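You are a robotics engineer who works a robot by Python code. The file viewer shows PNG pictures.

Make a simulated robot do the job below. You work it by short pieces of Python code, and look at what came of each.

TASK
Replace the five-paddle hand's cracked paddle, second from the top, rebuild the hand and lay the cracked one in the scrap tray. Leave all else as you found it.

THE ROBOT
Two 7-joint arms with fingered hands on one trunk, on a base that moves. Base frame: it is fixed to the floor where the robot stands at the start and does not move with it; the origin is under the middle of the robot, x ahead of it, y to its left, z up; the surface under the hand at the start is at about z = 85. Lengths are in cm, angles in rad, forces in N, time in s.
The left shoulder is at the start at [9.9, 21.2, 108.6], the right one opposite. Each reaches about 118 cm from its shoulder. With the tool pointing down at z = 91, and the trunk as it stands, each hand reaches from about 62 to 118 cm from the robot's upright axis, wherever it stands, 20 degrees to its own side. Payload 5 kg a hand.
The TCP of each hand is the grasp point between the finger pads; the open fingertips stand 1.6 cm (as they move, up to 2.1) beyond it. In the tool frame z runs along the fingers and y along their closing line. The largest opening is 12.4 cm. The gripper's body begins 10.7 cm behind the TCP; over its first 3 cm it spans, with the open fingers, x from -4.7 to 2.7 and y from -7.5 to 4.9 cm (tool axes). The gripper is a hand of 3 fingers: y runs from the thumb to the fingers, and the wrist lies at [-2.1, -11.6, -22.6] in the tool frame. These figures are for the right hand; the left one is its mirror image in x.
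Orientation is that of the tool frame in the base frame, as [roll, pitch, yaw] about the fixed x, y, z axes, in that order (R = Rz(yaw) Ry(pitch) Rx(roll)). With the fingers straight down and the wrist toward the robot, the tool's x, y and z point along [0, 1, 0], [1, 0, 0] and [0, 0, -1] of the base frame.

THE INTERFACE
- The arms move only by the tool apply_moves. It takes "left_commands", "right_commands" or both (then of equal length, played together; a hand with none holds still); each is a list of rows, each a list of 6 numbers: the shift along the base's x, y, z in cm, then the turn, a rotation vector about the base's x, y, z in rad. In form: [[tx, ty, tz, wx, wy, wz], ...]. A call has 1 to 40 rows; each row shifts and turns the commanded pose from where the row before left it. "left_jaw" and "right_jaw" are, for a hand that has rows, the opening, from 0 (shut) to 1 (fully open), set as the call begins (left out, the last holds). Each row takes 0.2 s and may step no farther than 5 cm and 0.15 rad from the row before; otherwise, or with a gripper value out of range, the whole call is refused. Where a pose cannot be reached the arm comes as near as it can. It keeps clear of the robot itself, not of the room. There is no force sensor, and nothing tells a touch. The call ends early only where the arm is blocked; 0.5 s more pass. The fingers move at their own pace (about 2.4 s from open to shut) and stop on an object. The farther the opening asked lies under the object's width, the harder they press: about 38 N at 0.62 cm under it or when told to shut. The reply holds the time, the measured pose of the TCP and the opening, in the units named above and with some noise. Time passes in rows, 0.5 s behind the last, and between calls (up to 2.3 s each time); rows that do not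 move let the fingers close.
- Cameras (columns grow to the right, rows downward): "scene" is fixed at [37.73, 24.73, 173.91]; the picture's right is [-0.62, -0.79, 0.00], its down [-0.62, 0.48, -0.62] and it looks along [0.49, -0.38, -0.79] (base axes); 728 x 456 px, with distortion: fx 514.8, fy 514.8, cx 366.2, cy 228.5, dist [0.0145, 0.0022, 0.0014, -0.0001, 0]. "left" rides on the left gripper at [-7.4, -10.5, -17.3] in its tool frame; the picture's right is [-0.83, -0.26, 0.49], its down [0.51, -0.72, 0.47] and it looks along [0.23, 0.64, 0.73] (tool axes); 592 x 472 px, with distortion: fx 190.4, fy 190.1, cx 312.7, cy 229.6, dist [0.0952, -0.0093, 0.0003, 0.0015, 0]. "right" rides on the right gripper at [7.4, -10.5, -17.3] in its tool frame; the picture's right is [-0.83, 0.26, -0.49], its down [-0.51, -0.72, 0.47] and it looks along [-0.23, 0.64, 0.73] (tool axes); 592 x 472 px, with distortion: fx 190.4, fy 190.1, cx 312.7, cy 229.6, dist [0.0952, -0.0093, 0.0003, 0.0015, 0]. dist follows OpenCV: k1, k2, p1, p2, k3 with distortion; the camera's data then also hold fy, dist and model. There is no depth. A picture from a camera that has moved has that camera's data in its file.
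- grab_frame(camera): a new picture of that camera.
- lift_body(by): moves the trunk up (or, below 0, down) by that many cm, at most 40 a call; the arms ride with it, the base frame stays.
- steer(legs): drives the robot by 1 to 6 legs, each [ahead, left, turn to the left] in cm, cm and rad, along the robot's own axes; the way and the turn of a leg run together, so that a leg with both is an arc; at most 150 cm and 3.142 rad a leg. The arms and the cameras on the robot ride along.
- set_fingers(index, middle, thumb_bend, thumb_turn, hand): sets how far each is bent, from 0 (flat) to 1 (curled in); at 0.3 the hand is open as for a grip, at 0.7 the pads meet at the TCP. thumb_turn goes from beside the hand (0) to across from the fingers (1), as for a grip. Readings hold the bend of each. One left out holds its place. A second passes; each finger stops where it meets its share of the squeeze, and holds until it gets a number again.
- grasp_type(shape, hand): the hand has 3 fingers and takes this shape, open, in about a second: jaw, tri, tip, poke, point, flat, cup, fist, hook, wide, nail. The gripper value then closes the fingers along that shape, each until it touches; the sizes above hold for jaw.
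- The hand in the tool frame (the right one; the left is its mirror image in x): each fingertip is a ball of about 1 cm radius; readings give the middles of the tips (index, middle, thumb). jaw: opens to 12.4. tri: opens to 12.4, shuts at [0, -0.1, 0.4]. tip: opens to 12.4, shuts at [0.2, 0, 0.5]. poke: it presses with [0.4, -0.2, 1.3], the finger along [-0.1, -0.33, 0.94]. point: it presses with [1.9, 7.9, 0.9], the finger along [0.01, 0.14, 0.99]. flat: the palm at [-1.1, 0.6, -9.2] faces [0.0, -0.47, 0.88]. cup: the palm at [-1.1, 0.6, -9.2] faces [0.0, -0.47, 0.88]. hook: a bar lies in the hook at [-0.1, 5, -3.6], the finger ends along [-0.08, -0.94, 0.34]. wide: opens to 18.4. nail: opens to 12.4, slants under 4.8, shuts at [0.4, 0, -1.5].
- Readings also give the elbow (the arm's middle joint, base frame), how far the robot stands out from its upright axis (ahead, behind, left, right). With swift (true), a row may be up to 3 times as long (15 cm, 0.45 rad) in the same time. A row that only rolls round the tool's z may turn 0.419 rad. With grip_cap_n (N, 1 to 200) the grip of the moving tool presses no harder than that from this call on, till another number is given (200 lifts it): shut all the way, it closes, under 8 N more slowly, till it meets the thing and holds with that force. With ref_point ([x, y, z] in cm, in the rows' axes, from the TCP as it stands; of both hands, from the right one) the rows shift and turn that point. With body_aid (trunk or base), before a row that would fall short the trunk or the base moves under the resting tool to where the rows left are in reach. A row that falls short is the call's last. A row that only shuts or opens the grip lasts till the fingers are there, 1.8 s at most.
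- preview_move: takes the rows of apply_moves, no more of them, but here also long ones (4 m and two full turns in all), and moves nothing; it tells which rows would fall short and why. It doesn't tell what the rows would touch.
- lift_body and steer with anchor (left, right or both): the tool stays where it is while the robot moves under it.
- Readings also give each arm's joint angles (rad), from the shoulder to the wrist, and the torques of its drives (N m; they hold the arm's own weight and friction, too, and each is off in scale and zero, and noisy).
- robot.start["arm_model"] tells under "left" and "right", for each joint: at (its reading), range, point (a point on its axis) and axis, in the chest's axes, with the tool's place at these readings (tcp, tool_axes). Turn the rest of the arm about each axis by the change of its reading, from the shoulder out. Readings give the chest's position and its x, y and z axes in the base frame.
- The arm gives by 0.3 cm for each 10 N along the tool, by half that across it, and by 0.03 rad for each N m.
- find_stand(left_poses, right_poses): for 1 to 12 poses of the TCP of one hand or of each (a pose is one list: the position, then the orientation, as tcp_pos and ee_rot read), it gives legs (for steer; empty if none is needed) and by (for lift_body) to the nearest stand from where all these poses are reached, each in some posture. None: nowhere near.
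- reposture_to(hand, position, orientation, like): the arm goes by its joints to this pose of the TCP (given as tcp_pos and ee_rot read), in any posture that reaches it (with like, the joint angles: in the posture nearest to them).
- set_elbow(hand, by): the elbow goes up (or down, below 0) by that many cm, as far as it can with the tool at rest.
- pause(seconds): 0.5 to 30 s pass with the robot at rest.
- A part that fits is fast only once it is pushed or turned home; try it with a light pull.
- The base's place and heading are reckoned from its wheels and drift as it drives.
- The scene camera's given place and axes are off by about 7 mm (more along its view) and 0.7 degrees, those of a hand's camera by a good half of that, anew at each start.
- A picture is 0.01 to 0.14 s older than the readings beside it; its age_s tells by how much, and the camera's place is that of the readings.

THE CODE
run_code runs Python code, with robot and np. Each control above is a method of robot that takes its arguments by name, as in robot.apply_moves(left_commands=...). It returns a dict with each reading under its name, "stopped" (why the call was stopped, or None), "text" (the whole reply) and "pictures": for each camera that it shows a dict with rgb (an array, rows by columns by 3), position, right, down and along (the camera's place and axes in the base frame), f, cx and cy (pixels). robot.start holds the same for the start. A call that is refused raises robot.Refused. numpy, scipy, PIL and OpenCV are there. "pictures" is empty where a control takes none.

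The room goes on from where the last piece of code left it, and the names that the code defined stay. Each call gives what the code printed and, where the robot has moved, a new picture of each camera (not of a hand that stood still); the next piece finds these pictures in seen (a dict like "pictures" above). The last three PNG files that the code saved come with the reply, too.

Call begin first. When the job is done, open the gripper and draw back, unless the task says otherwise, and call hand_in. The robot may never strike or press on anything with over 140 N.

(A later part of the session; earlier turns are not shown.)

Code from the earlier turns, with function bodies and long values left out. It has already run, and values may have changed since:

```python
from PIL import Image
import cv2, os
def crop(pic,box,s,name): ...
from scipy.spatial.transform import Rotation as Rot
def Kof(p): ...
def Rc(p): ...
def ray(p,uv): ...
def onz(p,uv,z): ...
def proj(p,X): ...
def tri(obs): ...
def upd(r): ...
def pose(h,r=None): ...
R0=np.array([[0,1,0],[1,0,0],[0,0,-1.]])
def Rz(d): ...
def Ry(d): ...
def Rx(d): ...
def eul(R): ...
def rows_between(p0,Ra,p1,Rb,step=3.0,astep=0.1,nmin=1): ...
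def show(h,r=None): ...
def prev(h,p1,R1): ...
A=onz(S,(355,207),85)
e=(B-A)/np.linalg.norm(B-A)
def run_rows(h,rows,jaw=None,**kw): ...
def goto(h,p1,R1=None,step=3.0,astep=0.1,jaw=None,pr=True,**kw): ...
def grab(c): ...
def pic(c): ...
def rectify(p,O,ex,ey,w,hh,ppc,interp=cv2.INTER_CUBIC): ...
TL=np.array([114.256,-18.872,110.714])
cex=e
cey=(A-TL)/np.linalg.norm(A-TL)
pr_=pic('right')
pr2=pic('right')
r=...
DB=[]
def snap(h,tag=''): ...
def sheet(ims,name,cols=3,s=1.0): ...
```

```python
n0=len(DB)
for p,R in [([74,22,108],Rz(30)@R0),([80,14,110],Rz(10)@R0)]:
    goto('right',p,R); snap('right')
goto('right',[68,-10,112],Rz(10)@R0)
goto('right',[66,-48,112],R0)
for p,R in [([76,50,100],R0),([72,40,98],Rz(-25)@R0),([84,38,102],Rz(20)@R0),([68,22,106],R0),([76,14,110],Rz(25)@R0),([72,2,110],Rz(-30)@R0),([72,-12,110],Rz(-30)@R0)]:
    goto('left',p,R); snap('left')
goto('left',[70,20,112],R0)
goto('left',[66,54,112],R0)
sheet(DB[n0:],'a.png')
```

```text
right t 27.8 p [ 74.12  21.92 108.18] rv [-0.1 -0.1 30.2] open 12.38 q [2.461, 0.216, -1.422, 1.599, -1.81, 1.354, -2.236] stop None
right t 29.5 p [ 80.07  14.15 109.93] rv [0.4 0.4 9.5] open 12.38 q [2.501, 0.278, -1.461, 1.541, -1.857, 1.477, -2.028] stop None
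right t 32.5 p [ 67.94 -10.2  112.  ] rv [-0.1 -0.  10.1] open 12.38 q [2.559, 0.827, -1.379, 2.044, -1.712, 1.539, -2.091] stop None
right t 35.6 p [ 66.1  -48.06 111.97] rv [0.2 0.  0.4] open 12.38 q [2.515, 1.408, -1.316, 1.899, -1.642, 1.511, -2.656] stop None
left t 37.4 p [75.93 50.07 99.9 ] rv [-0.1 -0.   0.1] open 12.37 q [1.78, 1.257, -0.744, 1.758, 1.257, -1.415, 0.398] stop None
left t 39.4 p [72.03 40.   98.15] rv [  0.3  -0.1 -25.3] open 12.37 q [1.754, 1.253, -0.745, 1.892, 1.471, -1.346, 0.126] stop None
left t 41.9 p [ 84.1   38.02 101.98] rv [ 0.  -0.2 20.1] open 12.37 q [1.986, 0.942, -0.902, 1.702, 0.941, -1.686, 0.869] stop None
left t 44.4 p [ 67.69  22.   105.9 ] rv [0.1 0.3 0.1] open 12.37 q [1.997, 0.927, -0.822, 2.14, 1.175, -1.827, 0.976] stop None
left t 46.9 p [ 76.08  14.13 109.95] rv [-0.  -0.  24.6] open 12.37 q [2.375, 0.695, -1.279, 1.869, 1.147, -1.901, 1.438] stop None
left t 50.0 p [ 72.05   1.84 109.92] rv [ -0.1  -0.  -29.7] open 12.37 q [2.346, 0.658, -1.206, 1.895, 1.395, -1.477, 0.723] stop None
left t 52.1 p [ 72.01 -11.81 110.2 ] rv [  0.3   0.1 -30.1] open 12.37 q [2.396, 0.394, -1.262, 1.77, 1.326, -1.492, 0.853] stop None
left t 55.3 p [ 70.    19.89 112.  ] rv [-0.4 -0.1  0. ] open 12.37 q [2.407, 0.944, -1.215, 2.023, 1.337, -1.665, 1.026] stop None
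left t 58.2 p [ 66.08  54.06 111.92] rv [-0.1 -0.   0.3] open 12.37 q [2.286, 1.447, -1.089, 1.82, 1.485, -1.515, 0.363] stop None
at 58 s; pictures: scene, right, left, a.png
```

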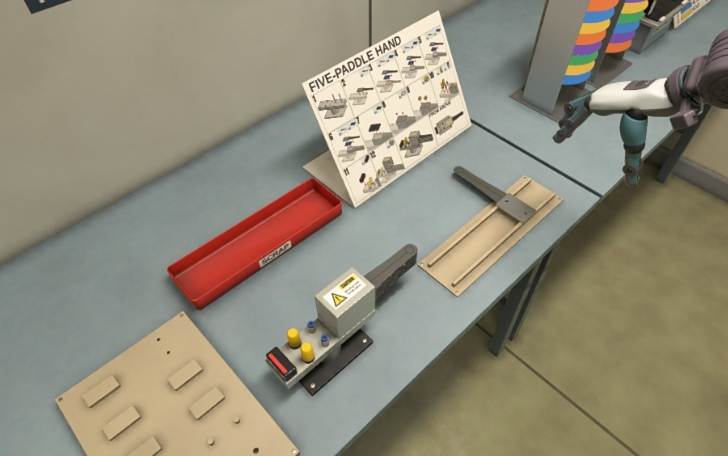

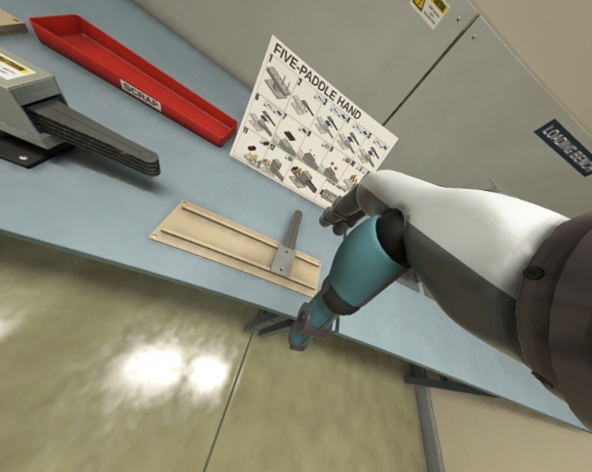

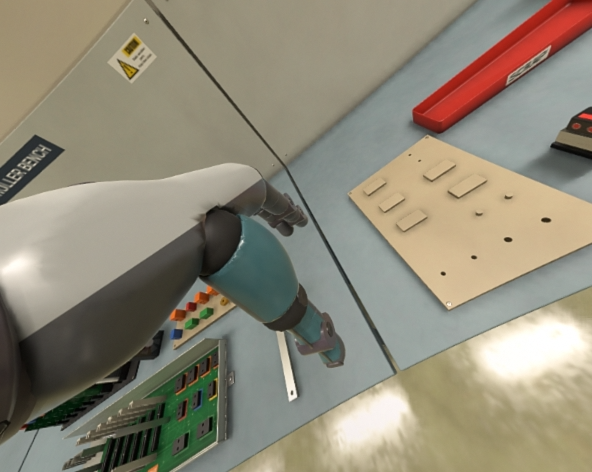

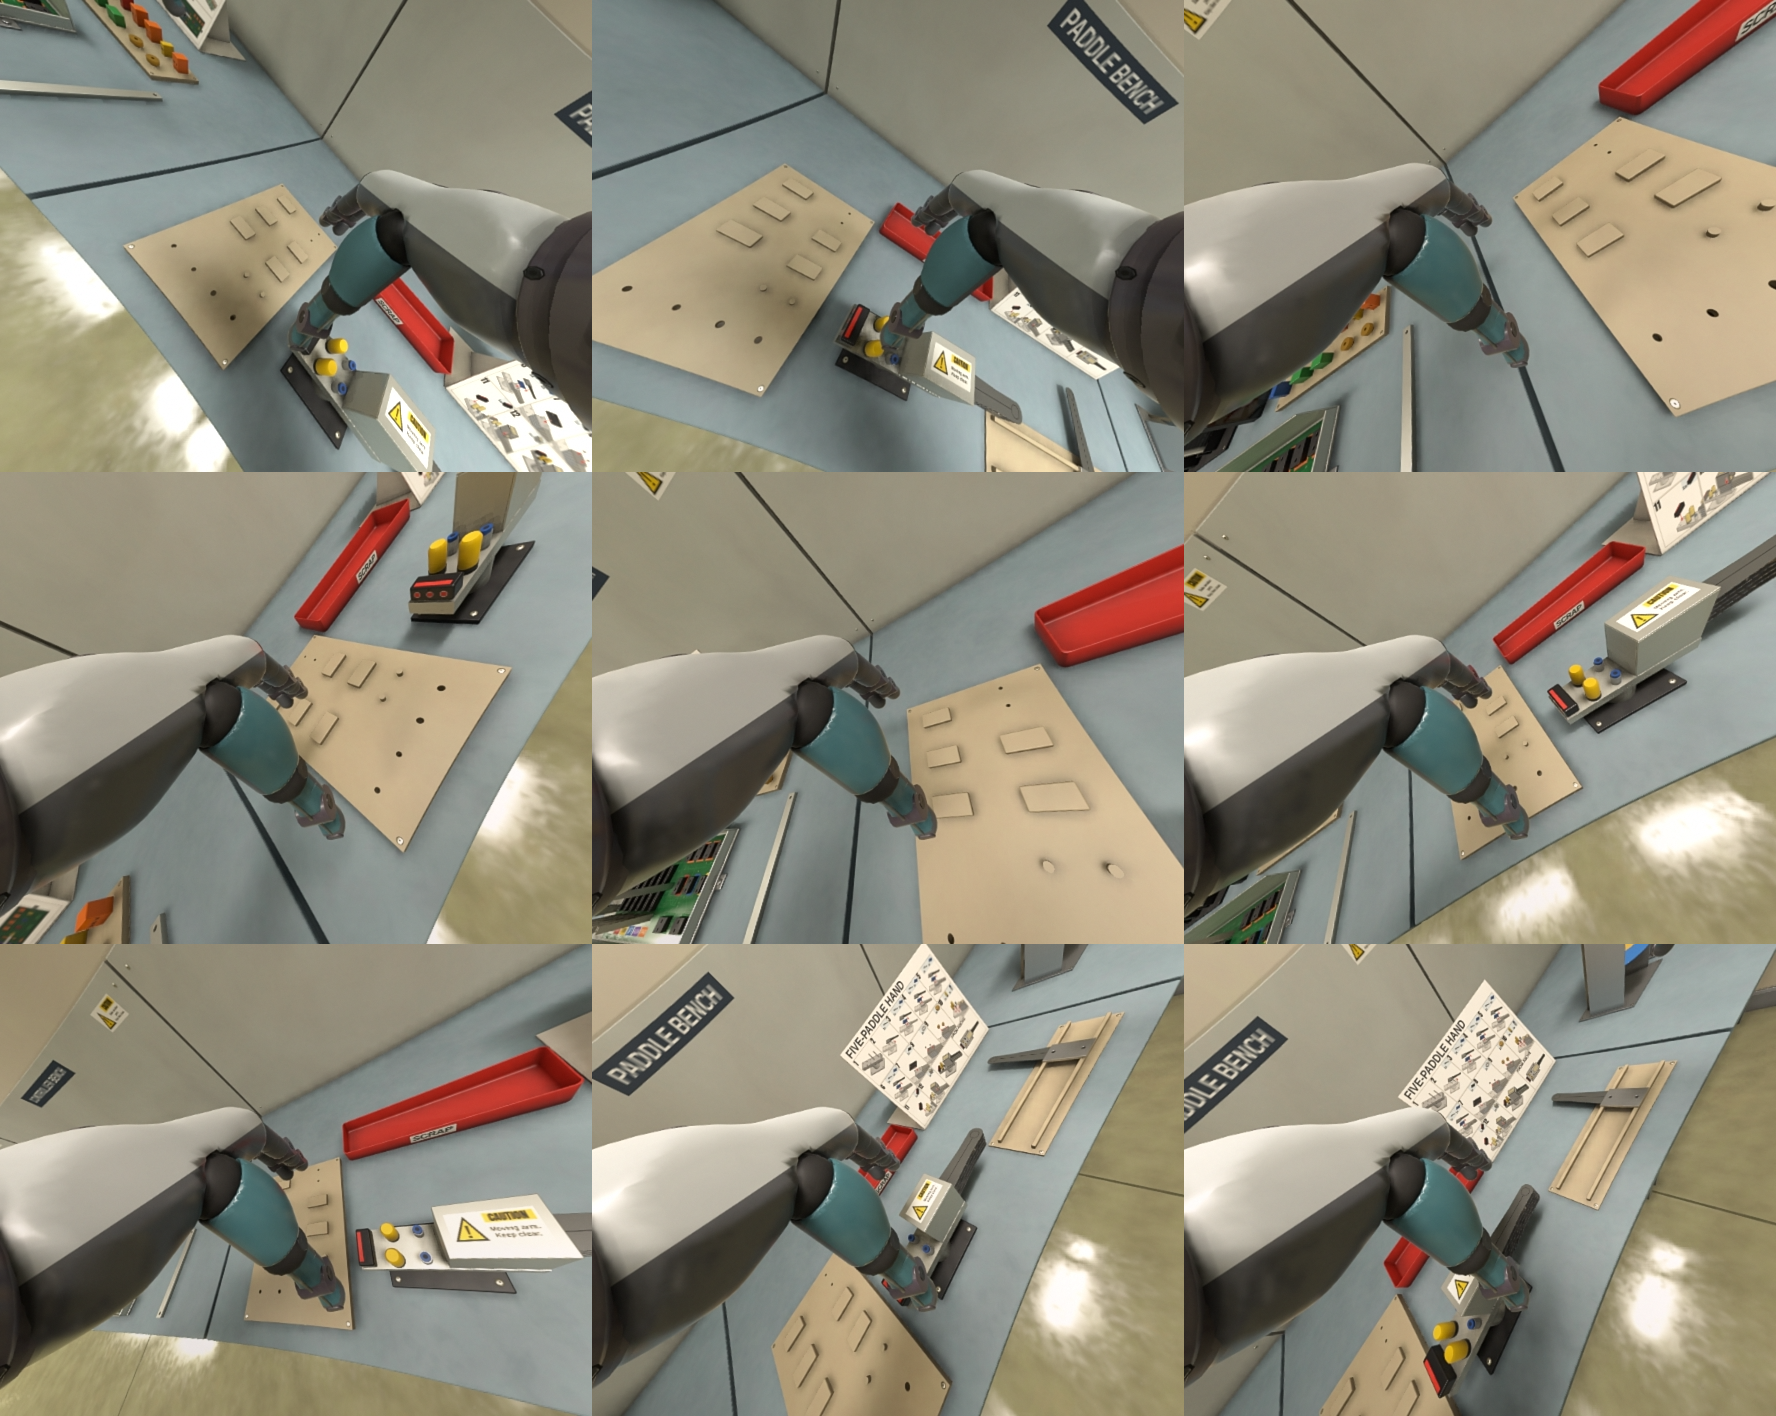

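```python
SC=dict(pic('scene')); SC['cam']='scene'
L={}
for n,obs in {
'H1':[(7,(233,317)),(8,(167,340)),(10,(441,216))],
'H2':[(7,(213,293)),(8,(128,324)),(10,(420,248))],
'H3':[(7,(193,269)),(8,(84,307)),(10,(399,282))],
'H4':[(7,(174,245)),(8,(35,289)),(10,(377,318))],
'h5':[(9,(411,145)),(11,(409,216)),(8,(257,214))],
'h6':[(9,(425,153)),(11,(416,234)),(8,(247,219))],
'S1':[(4,(49,374)),(7,(290,370)),(10,(474,142)),(13,(398,336))],
'S2':[(4,(189,332)),(7,(338,435)),(10,(523,77)),(13,(499,338))],
'B1':[(4,(106,328)),(13,(426,313)),(7,(341,388))],
'B2':[(4,(110,294)),(13,(417,284)),(7,(352,365))],
'P1':[(0,(248,326)),(2,(351,351)),(15,(451,153))],
'P2':[(0,(258,297)),(2,(360,320)),(15,(427,156))],
'R1':[(0,(26,300)),(1,(132,200)),(15,(411,258))],
'R2':[(0,(100,236)),(1,(175,164)),(15,(371,248))],
'Q1':[(7,(224,362)),(8,(168,389)),(10,(501,199))],
'Q2':[(7,(131,246)),(9,(490,403)),(10,(400,369))],
}.items():
    X,res=tri([(DB[i],uv) for i,uv in obs]); L[n]=X; print(n,X,res)
def patch(p,X,half=2.0,ppc=16):
    return rectify(p,np.array(X)+[half,half,0],[0,-1,0],[-1,0,0],2*half,2*half,ppc)
def patchsheet(names,views,name,half=2.0,ppc=16):
    rows=[]
    for n in names:
        row=[]
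        for v in views:
            im=patch(v,L[n],half,ppc).copy(); c=int(half*ppc); im[c,c-2:c+3]=(0,255,0); im[c-2:c+3,c]=(0,255,0); row.append(im)
        rows.append(np.hstack(row))
    Image.fromarray(np.vstack(rows)).save(name)
patchsheet(list(L),DB+[SC],'a.png')
```

```text
H1 [69.548 22.814 86.236] [0.59, 0.29, 0.68]
H2 [69.004 28.39  85.907] [0.51, 0.24, 0.61]
H3 [68.474 34.128 85.393] [0.52, 0.2, 0.57]
H4 [68.034 40.022 84.679] [0.63, 0.22, 0.5]
h5 [97.635 27.209 86.745] [0.08, 0.16, 0.13]
h6 [93.374 27.327 87.838] [0.35, 0.28, 0.57]
S1 [72.615  9.365 86.031] [0.67, 0.93, 0.37, 0.63]
S2 [73.91  -3.282 86.023] [0.47, 1.05, 0.73, 0.38]
B1 [75.554  4.407 93.133] [0.45, 0.61, 0.72]
B2 [79.308  4.838 93.339] [0.47, 0.41, 0.63]
P1 [ 76.399 -49.897  87.202] [0.27, 0.53, 0.49]
P2 [ 81.232 -48.684  87.641] [0.77, 1.38, 1.12]
R1 [ 71.387 -24.824  85.277] [0.17, 0.22, 0.26]
R2 [ 80.929 -23.288  83.979] [0.43, 0.46, 0.87]
Q1 [65.528 18.183 86.509] [0.55, 0.36, 0.78]
Q2 [62.707 41.918 86.949] [0.89, 0.42, 0.51]
at 58 s; pictures: a.png
```

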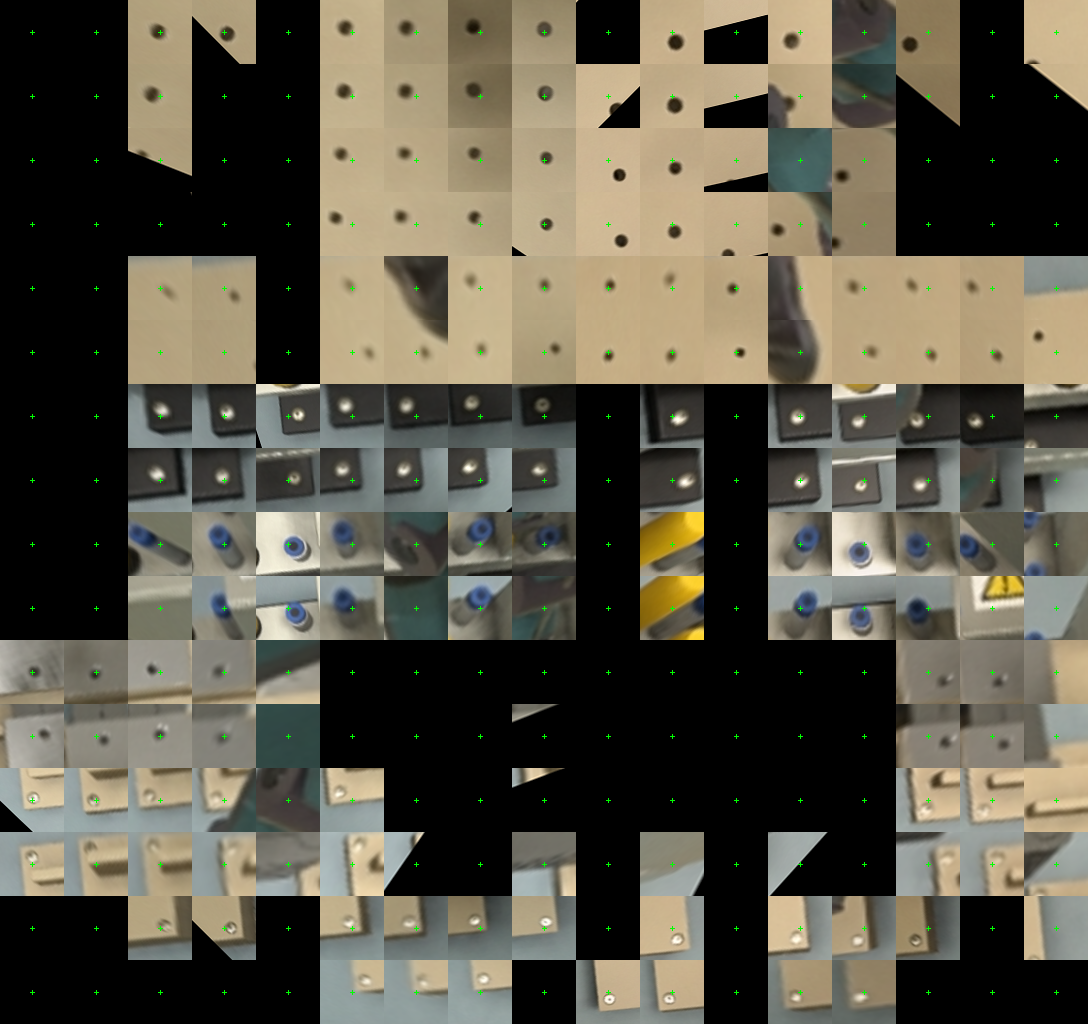

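```python
from scipy import ndimage as ndi
from scipy.optimize import least_squares
def blob(p,X,kind,rad,half=1.6,ppc=20,search=1.2):
    im=patch(p,X,half,ppc).astype(float)
    if (im.sum(2)==0).mean()>0.0: return None
    g=im.mean(2)
    if kind=='dark': f=-g
    elif kind=='bright': f=im[...,2]
    elif kind=='blue': f=im[...,2]-im[...,0]
    s=rad*ppc*0.7
    d=ndi.gaussian_filter(f,s*0.8)-ndi.gaussian_filter(f,s*1.8)
    n=d.shape[0];yy,xx=np.mgrid[:n,:n];m=np.hypot(xx-n/2,yy-n/2)<search*ppc
    iy,ix=np.unravel_index(np.argmax(np.where(m,d,-1e9)),d.shape)
    if d[iy,ix]<4: return None
    cx,cy=ix,iy
    for it in range(4):
        rr=np.hypot(xx-cx,yy-cy); ring=(rr>rad*ppc*1.5)&(rr<rad*ppc*1.5+4)
        bg=np.median(f[ring]); pk=f[rr<rad*ppc].max()
        w=np.clip((f-bg)/(pk-bg+1e-6)-0.3,0,0.4)*(rr<rad*ppc*1.5)
        if w.sum()==0: return None
        cx,cy=(w*xx).sum()/w.sum(),(w*yy).sum()/w.sum()
    Y=np.array(X)+[half-cy/ppc,half-cx/ppc,0]
    return proj(p,Y)[0]
KIND={'H1':('dark',.5),'H2':('dark',.5),'H3':('dark',.42),'H4':('dark',.42),'h5':('dark',.35),'h6':('dark',.35),'S1':('bright',.42),'S2':('bright',.42),'B1':('blue',.6),'B2':('blue',.6),'Q1':('bright',.38),'Q2':('bright',.38),'R1':('bright',.38),'P1':('dark',.33),'P2':('dark',.33)}
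USE={'H1':[2,3,5,6,7,8,10,12,14],'H2':[2,5,6,7,8,10],'H3':[5,6,7,8,9,10,13],'H4':[5,6,7,8,9,10,12],'h5':[2,3,5,7,8,9,10,11,13,14,15],'h6':[5,6,7,8,9,10,11,13,14,15],
'S1':[2,3,4,5,6,7,8,10,12,13,15],'S2':[2,3,4,5,6,7,8,10,12,13,14],'B1':[3,4,5,7,12,13,14],'B2':[4,5,7,12,13,14],'Q1':[5,6,7,8,10,12,13],'Q2':[5,6,7,9,10,12,13],'R1':[0,1],'P1':[0,1,2,14,15],'P2':[0,1,2,14,15]}
OBS=[]
for n,vs in USE.items():
    for i in vs:
        uv=blob(DB[i],L[n],*KIND[n],half=2.0,search=1.5) 
        if uv is None: uv=blob(DB[i],L[n],*KIND[n],half=1.2,search=0.8)
        if uv is not None: OBS.append((n,i,uv))
print(len(OBS))
MC={'right':np.zeros(6),'left':np.zeros(6),'scene':np.zeros(6)}
def cor(p,mc=None):
    q=dict(p); m=(mc or MC)[p['cam']]
    p0=p.get('raw',None) or {k:p[k] for k in ('position','right','down','along')}
    q['raw']=p0
    R=Rc(p0); Rn=R@Rot.from_rotvec(m[3:]).as_matrix()
    q['position']=np.array(p0['position'])+R@m[:3]; q['right'],q['down'],q['along']=Rn.T
    return q
def BA(OBS,names,views,cams=('right','left'),loss='soft_l1'):
    x0=np.r_[np.concatenate([MC[c] for c in cams]),np.concatenate([L[n] for n in names])]
    k=6*len(cams)
    def f(x):
        mc=dict(MC); 
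        for j,c in enumerate(cams): mc[c]=x[6*j:6*j+6]
        cv={i:cor(views[i],mc) for i in set(o[1] for o in OBS)}
        P3={n:x[k+3*j:k+3*j+3] for j,n in enumerate(names)}
        r=[proj(cv[i],P3[n])[0]-uv for n,i,uv in OBS]
        pri=np.concatenate([np.r_[mc[c][:3]/1.0,mc[c][3:]/0.02]*0.3 for c in cams])
        return np.r_[np.concatenate(r),pri]
    s=least_squares(f,x0,loss=loss,f_scale=0.4)
    for j,c in enumerate(cams): MC[c]=s.x[6*j:6*j+6]
    for j,n in enumerate(names): L[n]=s.x[k+3*j:k+3*j+3]
    r=s.fun[:2*len(OBS)].reshape(-1,2); return r
res=BA(OBS,list(USE),DB)
print(MC); print('median',np.median(np.linalg.norm(res,axis=1)))
for n in USE: print(n,L[n],[(i,round(float(np.linalg.norm(r)),1)) for (m,i,uv),r in zip(OBS,res) if m==n])
patchsheet(list(L),[cor(v) for v in DB]+[SC],'a.png')
```

```text
109
{'right': array([-0.085, -0.095, -1.276, -0.003, -0.003,  0.006]), 'left': array([-0.152, -0.082,  0.546, -0.004,  0.004,  0.002]), 'scene': array([0., 0., 0., 0., 0., 0.])}
median 0.2567126748752555
H1 [68.83  23.309 87.169] [(2, 0.1), (5, 0.3), (6, 0.4), (7, 0.2), (8, 0.3), (10, 0.1), (12, 0.4), (14, 0.1)]
H2 [68.288 28.791 87.158] [(2, 0.1), (5, 0.2), (6, 0.4), (7, 0.2), (8, 0.2), (10, 0.0)]
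H3 [67.726 34.234 87.152] [(5, 0.4), (6, 0.5), (7, 0.6), (8, 0.0), (9, 0.4), (10, 0.2), (13, 0.4)]
H4 [67.186 39.708 87.138] [(5, 0.4), (6, 0.4), (7, 0.7), (8, 0.1), (9, 0.3), (10, 0.2), (12, 0.3)]
h5 [97.307 27.678 87.117] [(2, 0.1), (3, 0.4), (5, 0.1), (7, 0.5), (8, 0.2), (9, 0.4), (10, 0.1), (11, 0.1), (13, 0.3), (14, 0.2), (15, 0.1)]
h6 [93.729 27.315 87.131] [(5, 0.0), (6, 0.4), (7, 0.3), (8, 0.1), (9, 0.3), (10, 0.1), (11, 0.1), (13, 0.3), (14, 0.2), (15, 0.2)]
S1 [72.32   9.88  86.542] [(2, 0.2), (3, 0.9), (4, 0.5), (5, 0.3), (6, 0.6), (7, 0.4), (8, 0.1), (10, 0.3), (12, 0.4), (13, 0.2), (15, 0.7)]
S2 [73.559 -2.665 86.544] [(2, 0.0), (3, 0.8), (4, 0.2), (5, 0.3), (6, 0.9), (7, 0.1), (8, 0.5), (10, 0.4), (12, 0.4), (13, 0.1), (14, 0.1)]
B1 [74.907  4.869 94.74 ] [(3, 0.9), (4, 0.3), (5, 0.1), (7, 0.2), (12, 0.4), (13, 0.3), (14, 0.2)]
B2 [78.55   5.234 94.808] [(4, 0.3), (5, 0.4), (7, 0.1), (12, 0.2), (13, 0.2), (14, 0.3)]
Q1 [64.92  18.56  86.992] [(5, 0.7), (6, 0.4), (7, 0.3), (8, 0.0), (10, 0.2), (12, 0.2), (13, 0.5)]
Q2 [62.576 42.096 87.005] [(5, 0.3), (6, 0.7), (7, 0.9), (9, 0.4), (10, 0.2), (12, 0.2), (13, 0.5)]
R1 [ 66.426 -29.062  95.308] [(1, 0.0)]
P1 [ 75.614 -49.453  87.678] [(0, 0.3), (1, 0.1), (2, 0.1), (14, 0.3), (15, 0.4)]
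P2 [ 80.73  -48.95   87.682] [(0, 0.2), (1, 0.2), (2, 0.1), (14, 0.1), (15, 0.3)]
at 58 s; pictures: a.png
```

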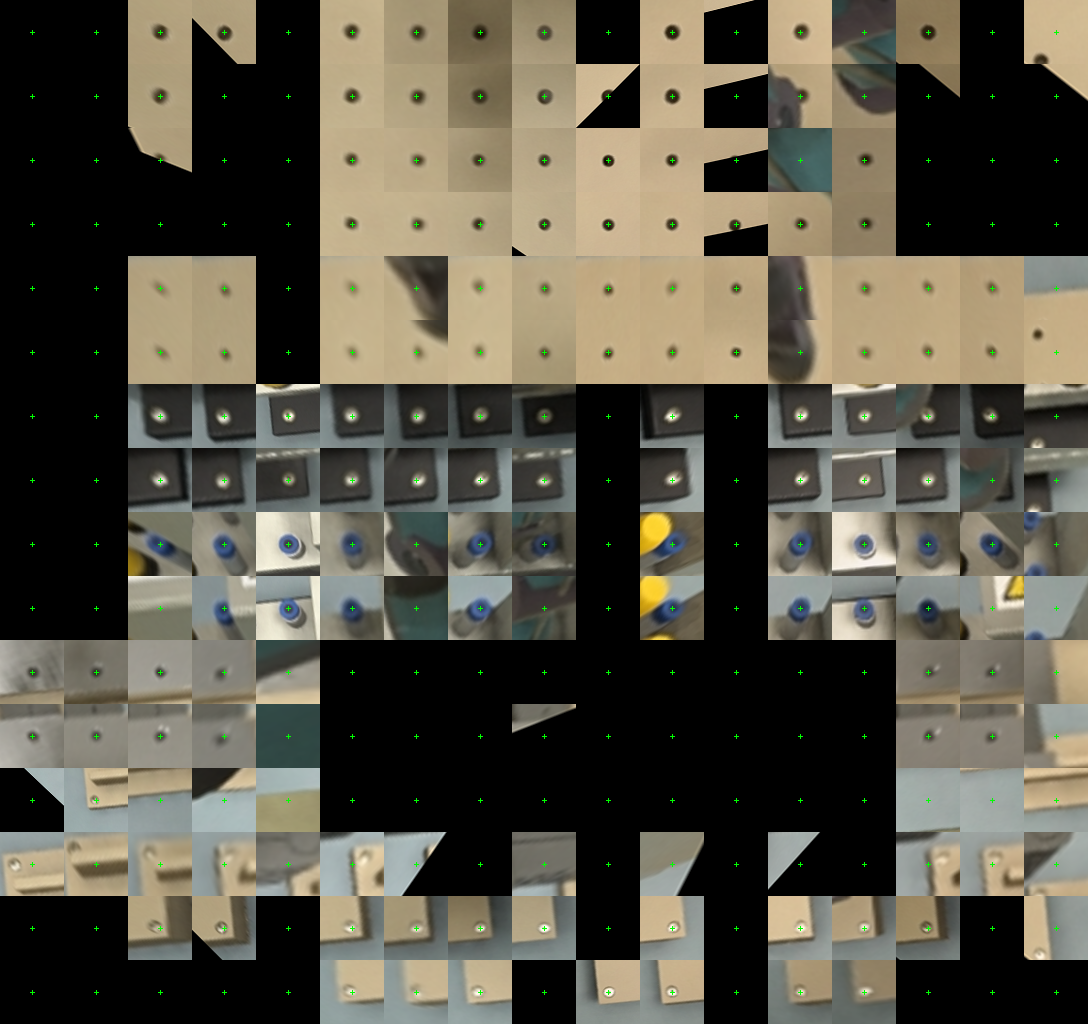

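```python
n0=len(DB)
for p,R in [([72,38,104],Rx(25)@R0),([72,36,104],Rx(-25)@Rz(-10)@R0),([78,36,104],Ry(-30)@R0),([74,40,104],Ry(15)@Rz(-10)@R0)]:
    goto('left',p,R); snap('left')
goto('left',[66,54,112],R0)
goto('right',[68,-20,112],R0)
for p,R in [([70,-6,110],Rx(25)@Rz(15)@R0),([70,-6,110],Rx(-25)@Rz(15)@R0),([76,4,110],Ry(-30)@Rz(15)@R0),([72,2,110],Ry(15)@Rz(20)@R0)]:
    goto('right',p,R); snap('right')
goto('right',[66,-40,112],R0)
sheet(DB[n0:],'a.png',cols=4,s=0.7)
```

```text
left t 60.2 p [ 72.04  38.03 104.17] rv [25.1 -0.1  0. ] open 12.37 q [2.297, 1.124, -1.304, 2.047, 1.007, -1.716, 0.637] stop None
left t 63.6 p [ 71.83  36.06 103.92] rv [-24.8  -2.3  -9.7] open 12.37 q [2.058, 1.368, -1.112, 1.894, 1.726, -1.063, 0.497] stop None
left t 66.1 p [ 77.91  35.88 104.06] rv [  0.1 -29.7  -0. ] open 12.37 q [2.033, 1.33, -1.178, 2.138, 0.757, -1.011, 0.99] stop None
left t 68.6 p [ 74.03  40.04 103.94] rv [ -1.5  14.7 -10.4] open 12.37 q [2.227, 1.134, -1.187, 1.684, 1.529, -1.593, 0.377] stop None
left t 71.6 p [ 66.13  54.29 112.19] rv [-0.1  0.1  0.2] open 12.37 q [2.251, 1.447, -1.061, 1.815, 1.484, -1.513, 0.356] stop None
right t 74.2 p [ 67.96 -20.01 111.93] rv [-0.1 -0.  -0.4] open 12.38 q [2.555, 0.988, -1.405, 2.079, -1.747, 1.587, -2.063] stop None
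right t 75.8 p [ 69.99  -5.93 109.9 ] rv [24.6 -3.  15. ] open 12.38 q [2.337, 0.935, -1.29, 2.073, -1.709, 1.121, -2.04] stop None
right t 78.6 p [ 70.15  -5.93 109.78] rv [-24.5   3.2  14.6] open 12.38 q [2.609, 0.564, -1.536, 1.927, -1.817, 1.745, -2.244] stop None
right t 80.9 p [ 76.11   4.   110.27] rv [ -4.3 -29.8  14.8] open 12.38 q [2.475, 0.59, -1.517, 2.094, -2.403, 1.395, -1.868] stop None
right t 83.4 p [ 72.07   2.09 109.94] rv [ 2.7 14.5 20.1] open 12.38 q [2.468, 0.538, -1.382, 1.714, -1.543, 1.529, -2.255] stop None
right t 87.3 p [ 65.97 -39.88 112.06] rv [0.2 0.1 0.1] open 12.38 q [2.531, 1.333, -1.36, 2.009, -1.674, 1.517, -2.468] stop None
at 87 s; pictures: scene, right, a.png
```

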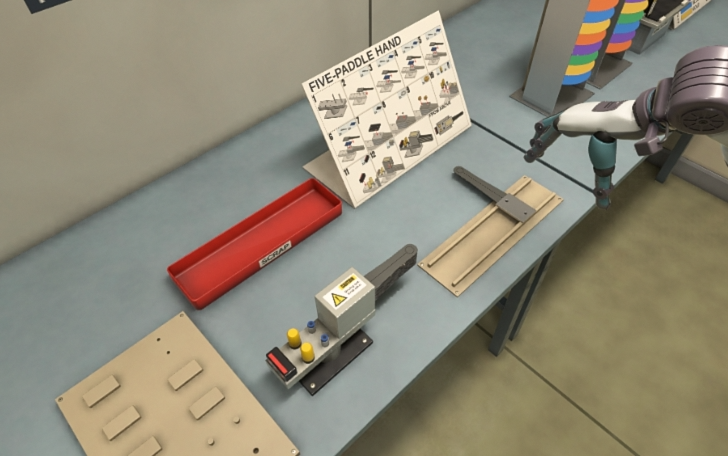

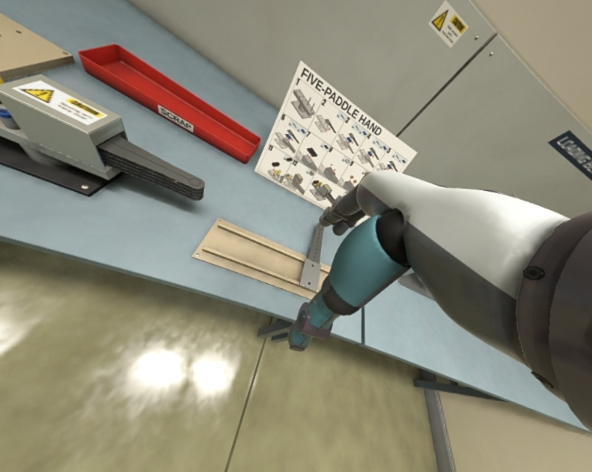

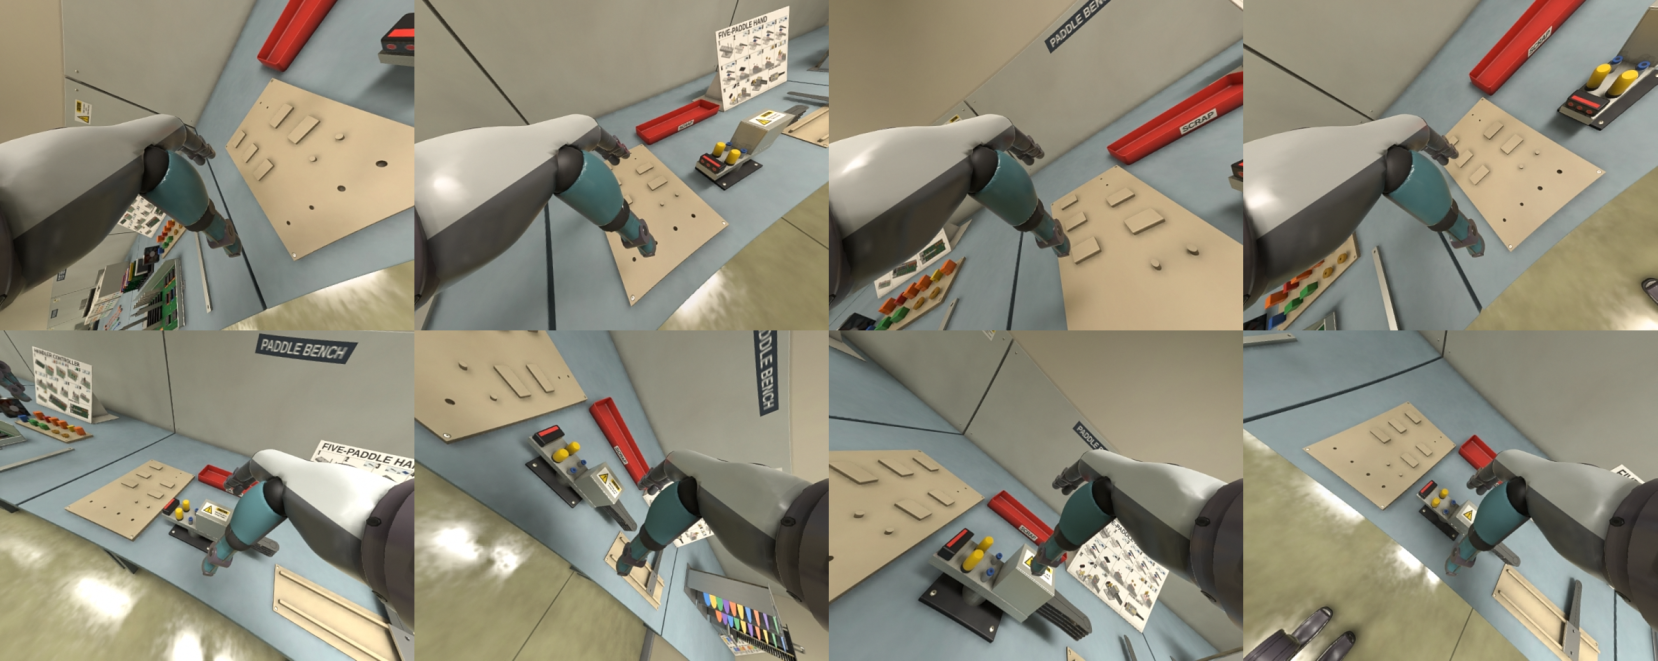

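```python
names=[n for n in USE if n!='R1']
def collect(views,search=0.6):
    O=[]
    for n in names:
        for i in views:
            v=cor(DB[i]); uv=blob(v,L[n],*KIND[n],half=1.1,search=search)
            if uv is None: continue
            if i<16 and i not in USE[n]: continue
            if np.linalg.norm(uv-proj(v,L[n])[0])<2.5: O.append((n,i,uv))
    return O
for it in range(2):
    OBS=collect(range(len(DB)))
    res=BA(OBS,names,DB,loss='cauchy')
    OBS=[o for o,r in zip(OBS,res) if np.linalg.norm(r)<1.0]
    res=BA(OBS,names,DB)
    print(len(OBS),MC,'median',np.median(np.linalg.norm(res,axis=1)))
for n in names: print(n,L[n],[(i,round(float(np.linalg.norm(r)),1)) for (m,i,uv),r in zip(OBS,res) if m==n and i>=16])
# scene camera
sp={'H1':(255.5,450.5),'h5':(158.5,339.5),'h6':(168.5,352.5),'S1':(312.6,385.5),'S2':(364.5,340.5),'B1':(324.5,337.5),'B2':(311,324),'P1':(525.5,213),'P2':(506.5,200.5),'Q1':(295,452.5)}
def fitscene(sp):
    def f(m):
        v=cor(SC,{'scene':m}); return np.r_[np.concatenate([proj(v,L[n])[0]-uv for n,uv in sp.items()]),m[:3]*0.1,m[3:]*5]
    s=least_squares(f,MC['scene'],loss='soft_l1',f_scale=0.4); MC['scene']=s.x; return s.fun[:-6].reshape(-1,2)
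fitscene(sp)
for n in sp:
    uv=blob(cor(SC),L[n],*KIND[n],half=0.9,search=0.5)
    if uv is not None: sp[n]=uv
print(fitscene(sp).T,MC['scene'])
# top view
def top(p,x1,y1,w,hh,z,ppc=25): return rectify(p,[x1,y1,z],[0,-1,0],[-1,0,0],w,hh,ppc)
Image.fromarray(top(cor(DB[8]),102,50,36,42,87.15,20)).save('a.png')
```

```text
163 {'right': array([-0.563,  0.283, -0.935,  0.   ,  0.002,  0.006]), 'left': array([ 0.101,  0.189,  0.957, -0.003,  0.004,  0.002]), 'scene': array([0., 0., 0., 0., 0., 0.])} median 0.3224262255678143
170 {'right': array([-0.566,  0.327, -0.885,  0.001,  0.001,  0.006]), 'left': array([ 0.121,  0.208,  0.984, -0.003,  0.004,  0.002]), 'scene': array([0., 0., 0., 0., 0., 0.])} median 0.36143487889738113
H1 [68.855 23.325 86.548] [(17, 0.2), (19, 0.4), (20, 0.4), (23, 0.7)]
H2 [68.299 28.788 86.528] [(16, 0.9), (17, 0.1), (19, 0.4), (20, 0.4), (23, 0.7)]
H3 [67.74  34.24  86.542] [(16, 0.6), (19, 0.6), (20, 0.5), (23, 0.6)]
H4 [67.193 39.727 86.556] [(16, 0.7), (17, 0.1), (19, 0.3), (20, 0.3), (23, 0.4)]
h5 [97.34  27.686 86.548] [(16, 0.1), (18, 0.2), (19, 0.3), (20, 0.3), (21, 0.6), (22, 0.3), (23, 0.6)]
h6 [93.772 27.322 86.542] [(16, 0.1), (17, 0.2), (18, 0.1), (19, 0.3), (20, 0.4), (21, 0.6), (22, 0.2), (23, 0.7)]
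S1 [72.333  9.909 85.923] [(17, 0.1), (19, 0.6), (20, 0.6), (21, 0.9), (22, 0.4), (23, 0.5)]
S2 [73.571 -2.655 85.936] [(17, 0.1), (20, 0.7), (21, 0.5), (22, 0.4), (23, 0.8)]
B1 [74.904  4.879 94.113] [(17, 0.2), (20, 0.8), (21, 0.4), (22, 0.3), (23, 0.7)]
B2 [78.593  5.256 94.104] [(17, 0.2), (19, 0.4), (21, 0.5), (22, 0.1), (23, 0.8)]
Q1 [64.961 18.557 86.362] [(17, 0.1), (19, 0.8), (21, 0.4), (23, 0.9)]
Q2 [62.598 42.103 86.41 ] [(17, 0.3), (19, 0.6), (23, 0.7)]
P1 [ 75.618 -49.435  87.144] [(21, 0.5), (23, 0.4)]
P2 [ 80.727 -48.933  87.152] [(21, 0.4), (23, 0.3)]
[[ 0.003 -0.136 -0.095  0.069  0.208  0.29   0.126  0.01   0.019 -1.477]
 [-0.176  0.194  0.124  0.041  0.009  0.142  0.199  0.045 -0.133 -1.059]] [ 0.497 -0.481  0.075  0.015 -0.006  0.003]
at 87 s; pictures: a.png
```

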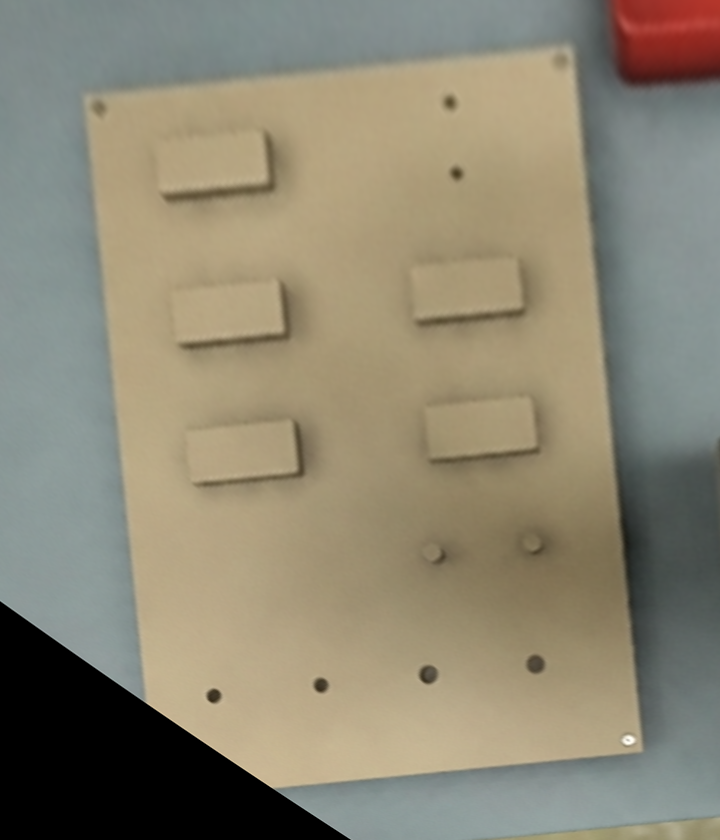

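```python
OBS=collect(range(len(DB)),search=0.7)
def BA2(OBS,names,extra):
    cams=('right','left')
    x0=np.r_[np.concatenate([np.r_[MC[c],np.zeros(10)] for c in cams]),np.concatenate([L[n] for n in names])]
    k=32
    def views(x):
        cv={}
        for i in set(o[1] for o in OBS):
            j=cams.index(DB[i]['cam']); m=x[16*j:16*j+16]
            v=cor(DB[i],{DB[i]['cam']:m[:6]})
            if 'f' in extra: v['f']=v['f']*(1+m[6]); v['fy']=v['fy']*(1+m[6]); v['cx']+=m[7]*100; v['cy']+=m[8]*100; v['dist']=np.array(v['dist'])+[m[9],0,0,0,0]
            if 'b' in extra:
                Q=Rot.from_rotvec(m[13:16]).as_matrix(); c0=np.array([75,0,100.])
                v['position']=Q@(v['position']-c0)+c0+m[10:13]
                for a in ('right','down','along'): v[a]=Q@v[a]
            cv[i]=v
        return cv
    def f(x):
        cv=views(x); P3={n:x[k+3*j:k+3*j+3] for j,n in enumerate(names)}
        r=[proj(cv[i],P3[n])[0]-uv for n,i,uv in OBS]
        pri=np.concatenate([x[16*j:16*j+16]/np.r_[1,1,1,.02,.02,.02,.02,.03,.03,.02,.3,.3,.3,.01,.01,.01]*0.3 for j in range(2)])
        return np.r_[np.concatenate(r),pri]
    s=least_squares(f,x0,loss='soft_l1',f_scale=0.3)
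    r=s.fun[:2*len(OBS)].reshape(-1,2)
    print(extra,'median',np.median(np.linalg.norm(r,axis=1)),'cost',s.cost); print(s.x[:16]);print(s.x[16:32]); print(s.x[k:k+3],s.x[k+18:k+21])
    return s,r
for ex in ['','f','b','fb']:
    s,r=BA2(OBS,names,ex)
    if ex=='':
        for i in range(len(DB)):
            rr=np.array([q for o,q in zip(OBS,r) if o[1]==i]); print(i,DB[i]['cam'],len(rr),rr.mean(0),rr.std(0))
```

```text
median 0.389361328651268 cost 14.680200301935649
[-0.564  0.309 -0.905  0.     0.002  0.006  0.     0.    -0.    -0.    -0.    -0.     0.    -0.    -0.     0.   ]
[ 0.136  0.222  0.984 -0.003  0.004  0.002  0.    -0.    -0.     0.     0.    -0.    -0.     0.    -0.    -0.   ]
[68.842 23.28  86.532] [72.332  9.876 85.9  ]
0 right 2 [-0.182 -0.152] [0.009 0.013]
1 right 2 [ 0.282 -0.116] [0.057 0.102]
2 right 7 [0.099 0.088] [0.096 0.163]
3 right 4 [ 0.701 -0.363] [0.265 0.133]
4 right 4 [-0.524 -0.124] [0.381 0.197]
5 right 12 [-0.113  0.249] [0.267 0.133]
6 right 9 [-0.09  -0.327] [0.275 0.192]
7 right 12 [-0.008  0.26 ] [0.217 0.318]
8 right 9 [-0.138 -0.111] [0.34  0.111]
9 left 5 [-0.308 -0.117] [0.124 0.238]
10 left 10 [0.111 0.01 ] [0.099 0.14 ]
11 left 2 [ 0.113 -0.153] [0.003 0.027]
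12 left 8 [-0.091  0.373] [0.074 0.168]
13 left 9 [-0.054  0.182] [0.222 0.22 ]
14 left 8 [0.061 0.024] [0.077 0.108]
15 left 5 [ 0.092 -0.284] [0.161 0.266]
16 left 7 [-0.501 -0.318] [0.339 0.344]
17 left 11 [ 0.003 -0.026] [0.262 0.11 ]
18 left 2 [ 0.043 -0.087] [0.026 0.031]
19 left 10 [0.397 0.091] [0.172 0.285]
20 right 12 [0.691 0.03 ] [0.397 0.312]
21 right 10 [-0.592 -0.153] [0.325 0.22 ]
22 right 6 [ 0.037 -0.168] [0.237 0.177]
23 right 14 [0.179 0.602] [0.294 0.218]
f median 0.330826808042892 cost 12.126758077203915
[-0.569  0.169 -1.234  0.002  0.004  0.006  0.01   0.005 -0.012  0.     0.     0.    -0.     0.     0.    -0.   ]
[ 0.072  0.201  1.038 -0.002  0.004  0.002 -0.002 -0.005 -0.003  0.001  0.     0.     0.     0.    -0.    -0.   ]
[68.871 23.301 86.518] [72.363  9.886 85.861]
b median 0.3241722912116386 cost 13.044679170564294
[-0.524  0.397 -0.975  0.002  0.001  0.007  0.    -0.     0.    -0.     0.065  0.034 -0.079 -0.001  0.001  0.001]
[ 0.214  0.252  1.058 -0.003  0.002  0.001  0.    -0.     0.    -0.    -0.065 -0.034  0.079  0.001 -0.001 -0.001]
[68.845 23.28  86.557] [72.345  9.885 85.887]
fb median 0.346325809528897 cost 11.587792357024021
[-0.526  0.231 -1.194  0.003  0.003  0.007  0.008  0.004 -0.011  0.     0.016  0.028 -0.037 -0.001 -0.     0.001]
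[ 0.153  0.24   1.001 -0.002  0.002  0.001 -0.    -0.004 -0.004  0.001 -0.015 -0.028  0.037  0.001  0.    -0.001]
[68.871 23.295 86.533] [72.369  9.886 85.854]
at 87 s; pictures: none, as the robot has not moved
```

```python
res=BA(OBS,names,DB); fitscene(sp)
TH=5.7
W=Rz(TH)
def w2b(p): return W@np.array(p,float)
def b2w(p): return W.T@np.array(p,float)
for n in names: print(n,b2w(L[n]))
def topw(p,c,w,hh,ppc=30,grid=1.0,lab=True):
    # c centre in W (u,v,z); picture right = -v, up = +u
    O=w2b([c[0]+hh/2,c[1]+w/2,c[2]])
    im=rectify(p,O,w2b([0,-1,0]),w2b([-1,0,0]),w,hh,ppc).copy()
    if grid:
        for u in np.arange(np.ceil((c[0]-hh/2)/grid)*grid,c[0]+hh/2,grid):
            y=int(round((c[0]+hh/2-u)*ppc))
            if lab: cv2.putText(im,'%g'%u,(0,y+4),0,0.35,(255,0,255),1)
            for v in np.arange(np.ceil((c[1]-w/2)/grid)*grid,c[1]+w/2,grid):
                x=int(round((c[1]+w/2-v)*ppc))
                if 0<=y<im.shape[0] and 0<=x<im.shape[1]: im[y,max(x-1,0):x+2]=(0,255,0); im[max(y-1,0):y+2,x]=(0,255,0)
        if lab:
            for v in np.arange(np.ceil((c[1]-w/2)/grid)*grid,c[1]+w/2,grid):
                cv2.putText(im,'%g'%v,(int(round((c[1]+w/2-v)*ppc))-8,10),0,0.35,(255,0,255),1)
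    return im
sheet([topw(cor(v),[76.8,-10,99],14,10,36) for v in [DB[4],DB[13],DB[3],DB[8],DB[12],SC]],'a.png')
```

```text
H1 [70.813 16.324 86.529]
H2 [70.813 21.851 86.515]
H3 [70.799 27.346 86.517]
H4 [70.805 32.838 86.512]
h5 [99.607 17.866 86.537]
h6 [96.02  17.859 86.531]
S1 [72.955  2.642 85.897]
S2 [72.931 -9.96  85.948]
B1 [74.999 -2.586 94.122]
B2 [78.709 -2.574 94.13 ]
Q1 [66.466 12.007 86.366]
Q2 [66.451 35.667 86.388]
P1 [ 70.313 -56.702  87.183]
P2 [ 75.446 -56.712  87.19 ]
at 87 s; pictures: a.png
```

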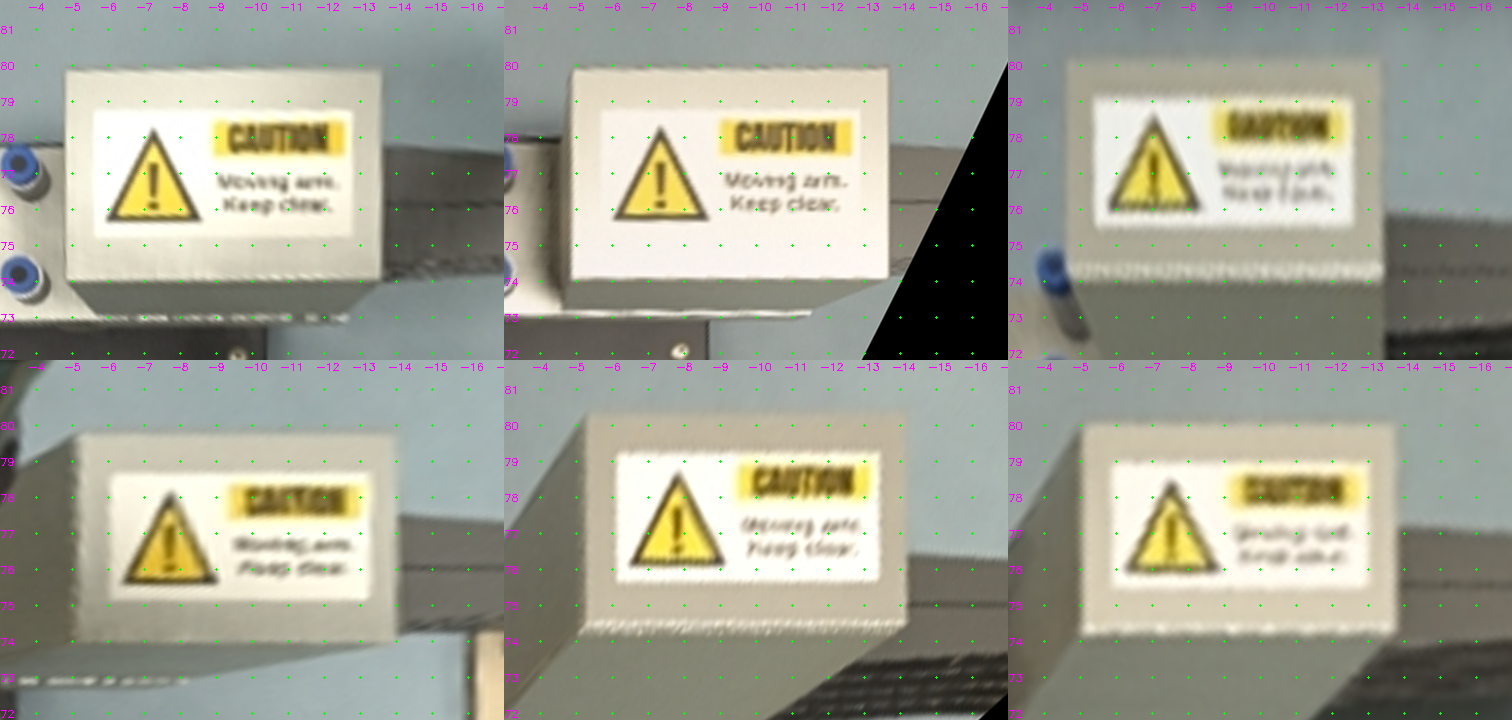

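```python
def planew(p,c,ex,ey,w,hh,ppc=30,grid=1.0):
    # c centre in W; ex (picture right), ey (picture down): signed unit axes in W
    c=np.array(c,float);ex=np.array(ex,float);ey=np.array(ey,float)
    O=c-ex*w/2-ey*hh/2
    im=rectify(p,w2b(O),w2b(ex),w2b(ey),w,hh,ppc).copy()
    if grid:
        ax=np.argmax(abs(ex));ay=np.argmax(abs(ey))
        xs=np.arange(np.ceil((c[ax]-w/2)/grid)*grid,c[ax]+w/2,grid); ys=np.arange(np.ceil((c[ay]-hh/2)/grid)*grid,c[ay]+hh/2,grid)
        for b in ys:
            y=int(round((b-O[ay])*ey[ay]*ppc)); cv2.putText(im,'%g'%b,(0,y+4),0,0.35,(255,0,255),1)
            for a in xs:
                x=int(round((a-O[ax])*ex[ax]*ppc))
                if 0<=y<im.shape[0] and 0<=x<im.shape[1]: im[y,max(x-1,0):x+2]=(0,255,0); im[max(y-1,0):y+2,x]=(0,255,0)
        for a in xs: cv2.putText(im,'%g'%a,(int(round((a-O[ax])*ex[ax]*ppc))-8,10),0,0.35,(255,0,255),1)
    return im
def sideu(p,c,w,hh,ppc=30,grid=1.0): return planew(p,c,[0,-1,0],[0,0,-1],w,hh,ppc,grid)
def sidev(p,c,w,hh,ppc=30,grid=1.0): return planew(p,c,[1,0,0],[0,0,-1],w,hh,ppc,grid)
ims=[sideu(cor(v),[74.0,-9,94],16,13,32) for v in [DB[22],DB[12],SC]]+[sidev(cor(v),[76.85,-13.5,94],16,13,32) for v in [DB[2],DB[21],dict(seen['right'],cam='right')]]
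sheet(ims,'a.png')
```

```text
at 87 s; pictures: a.png
```

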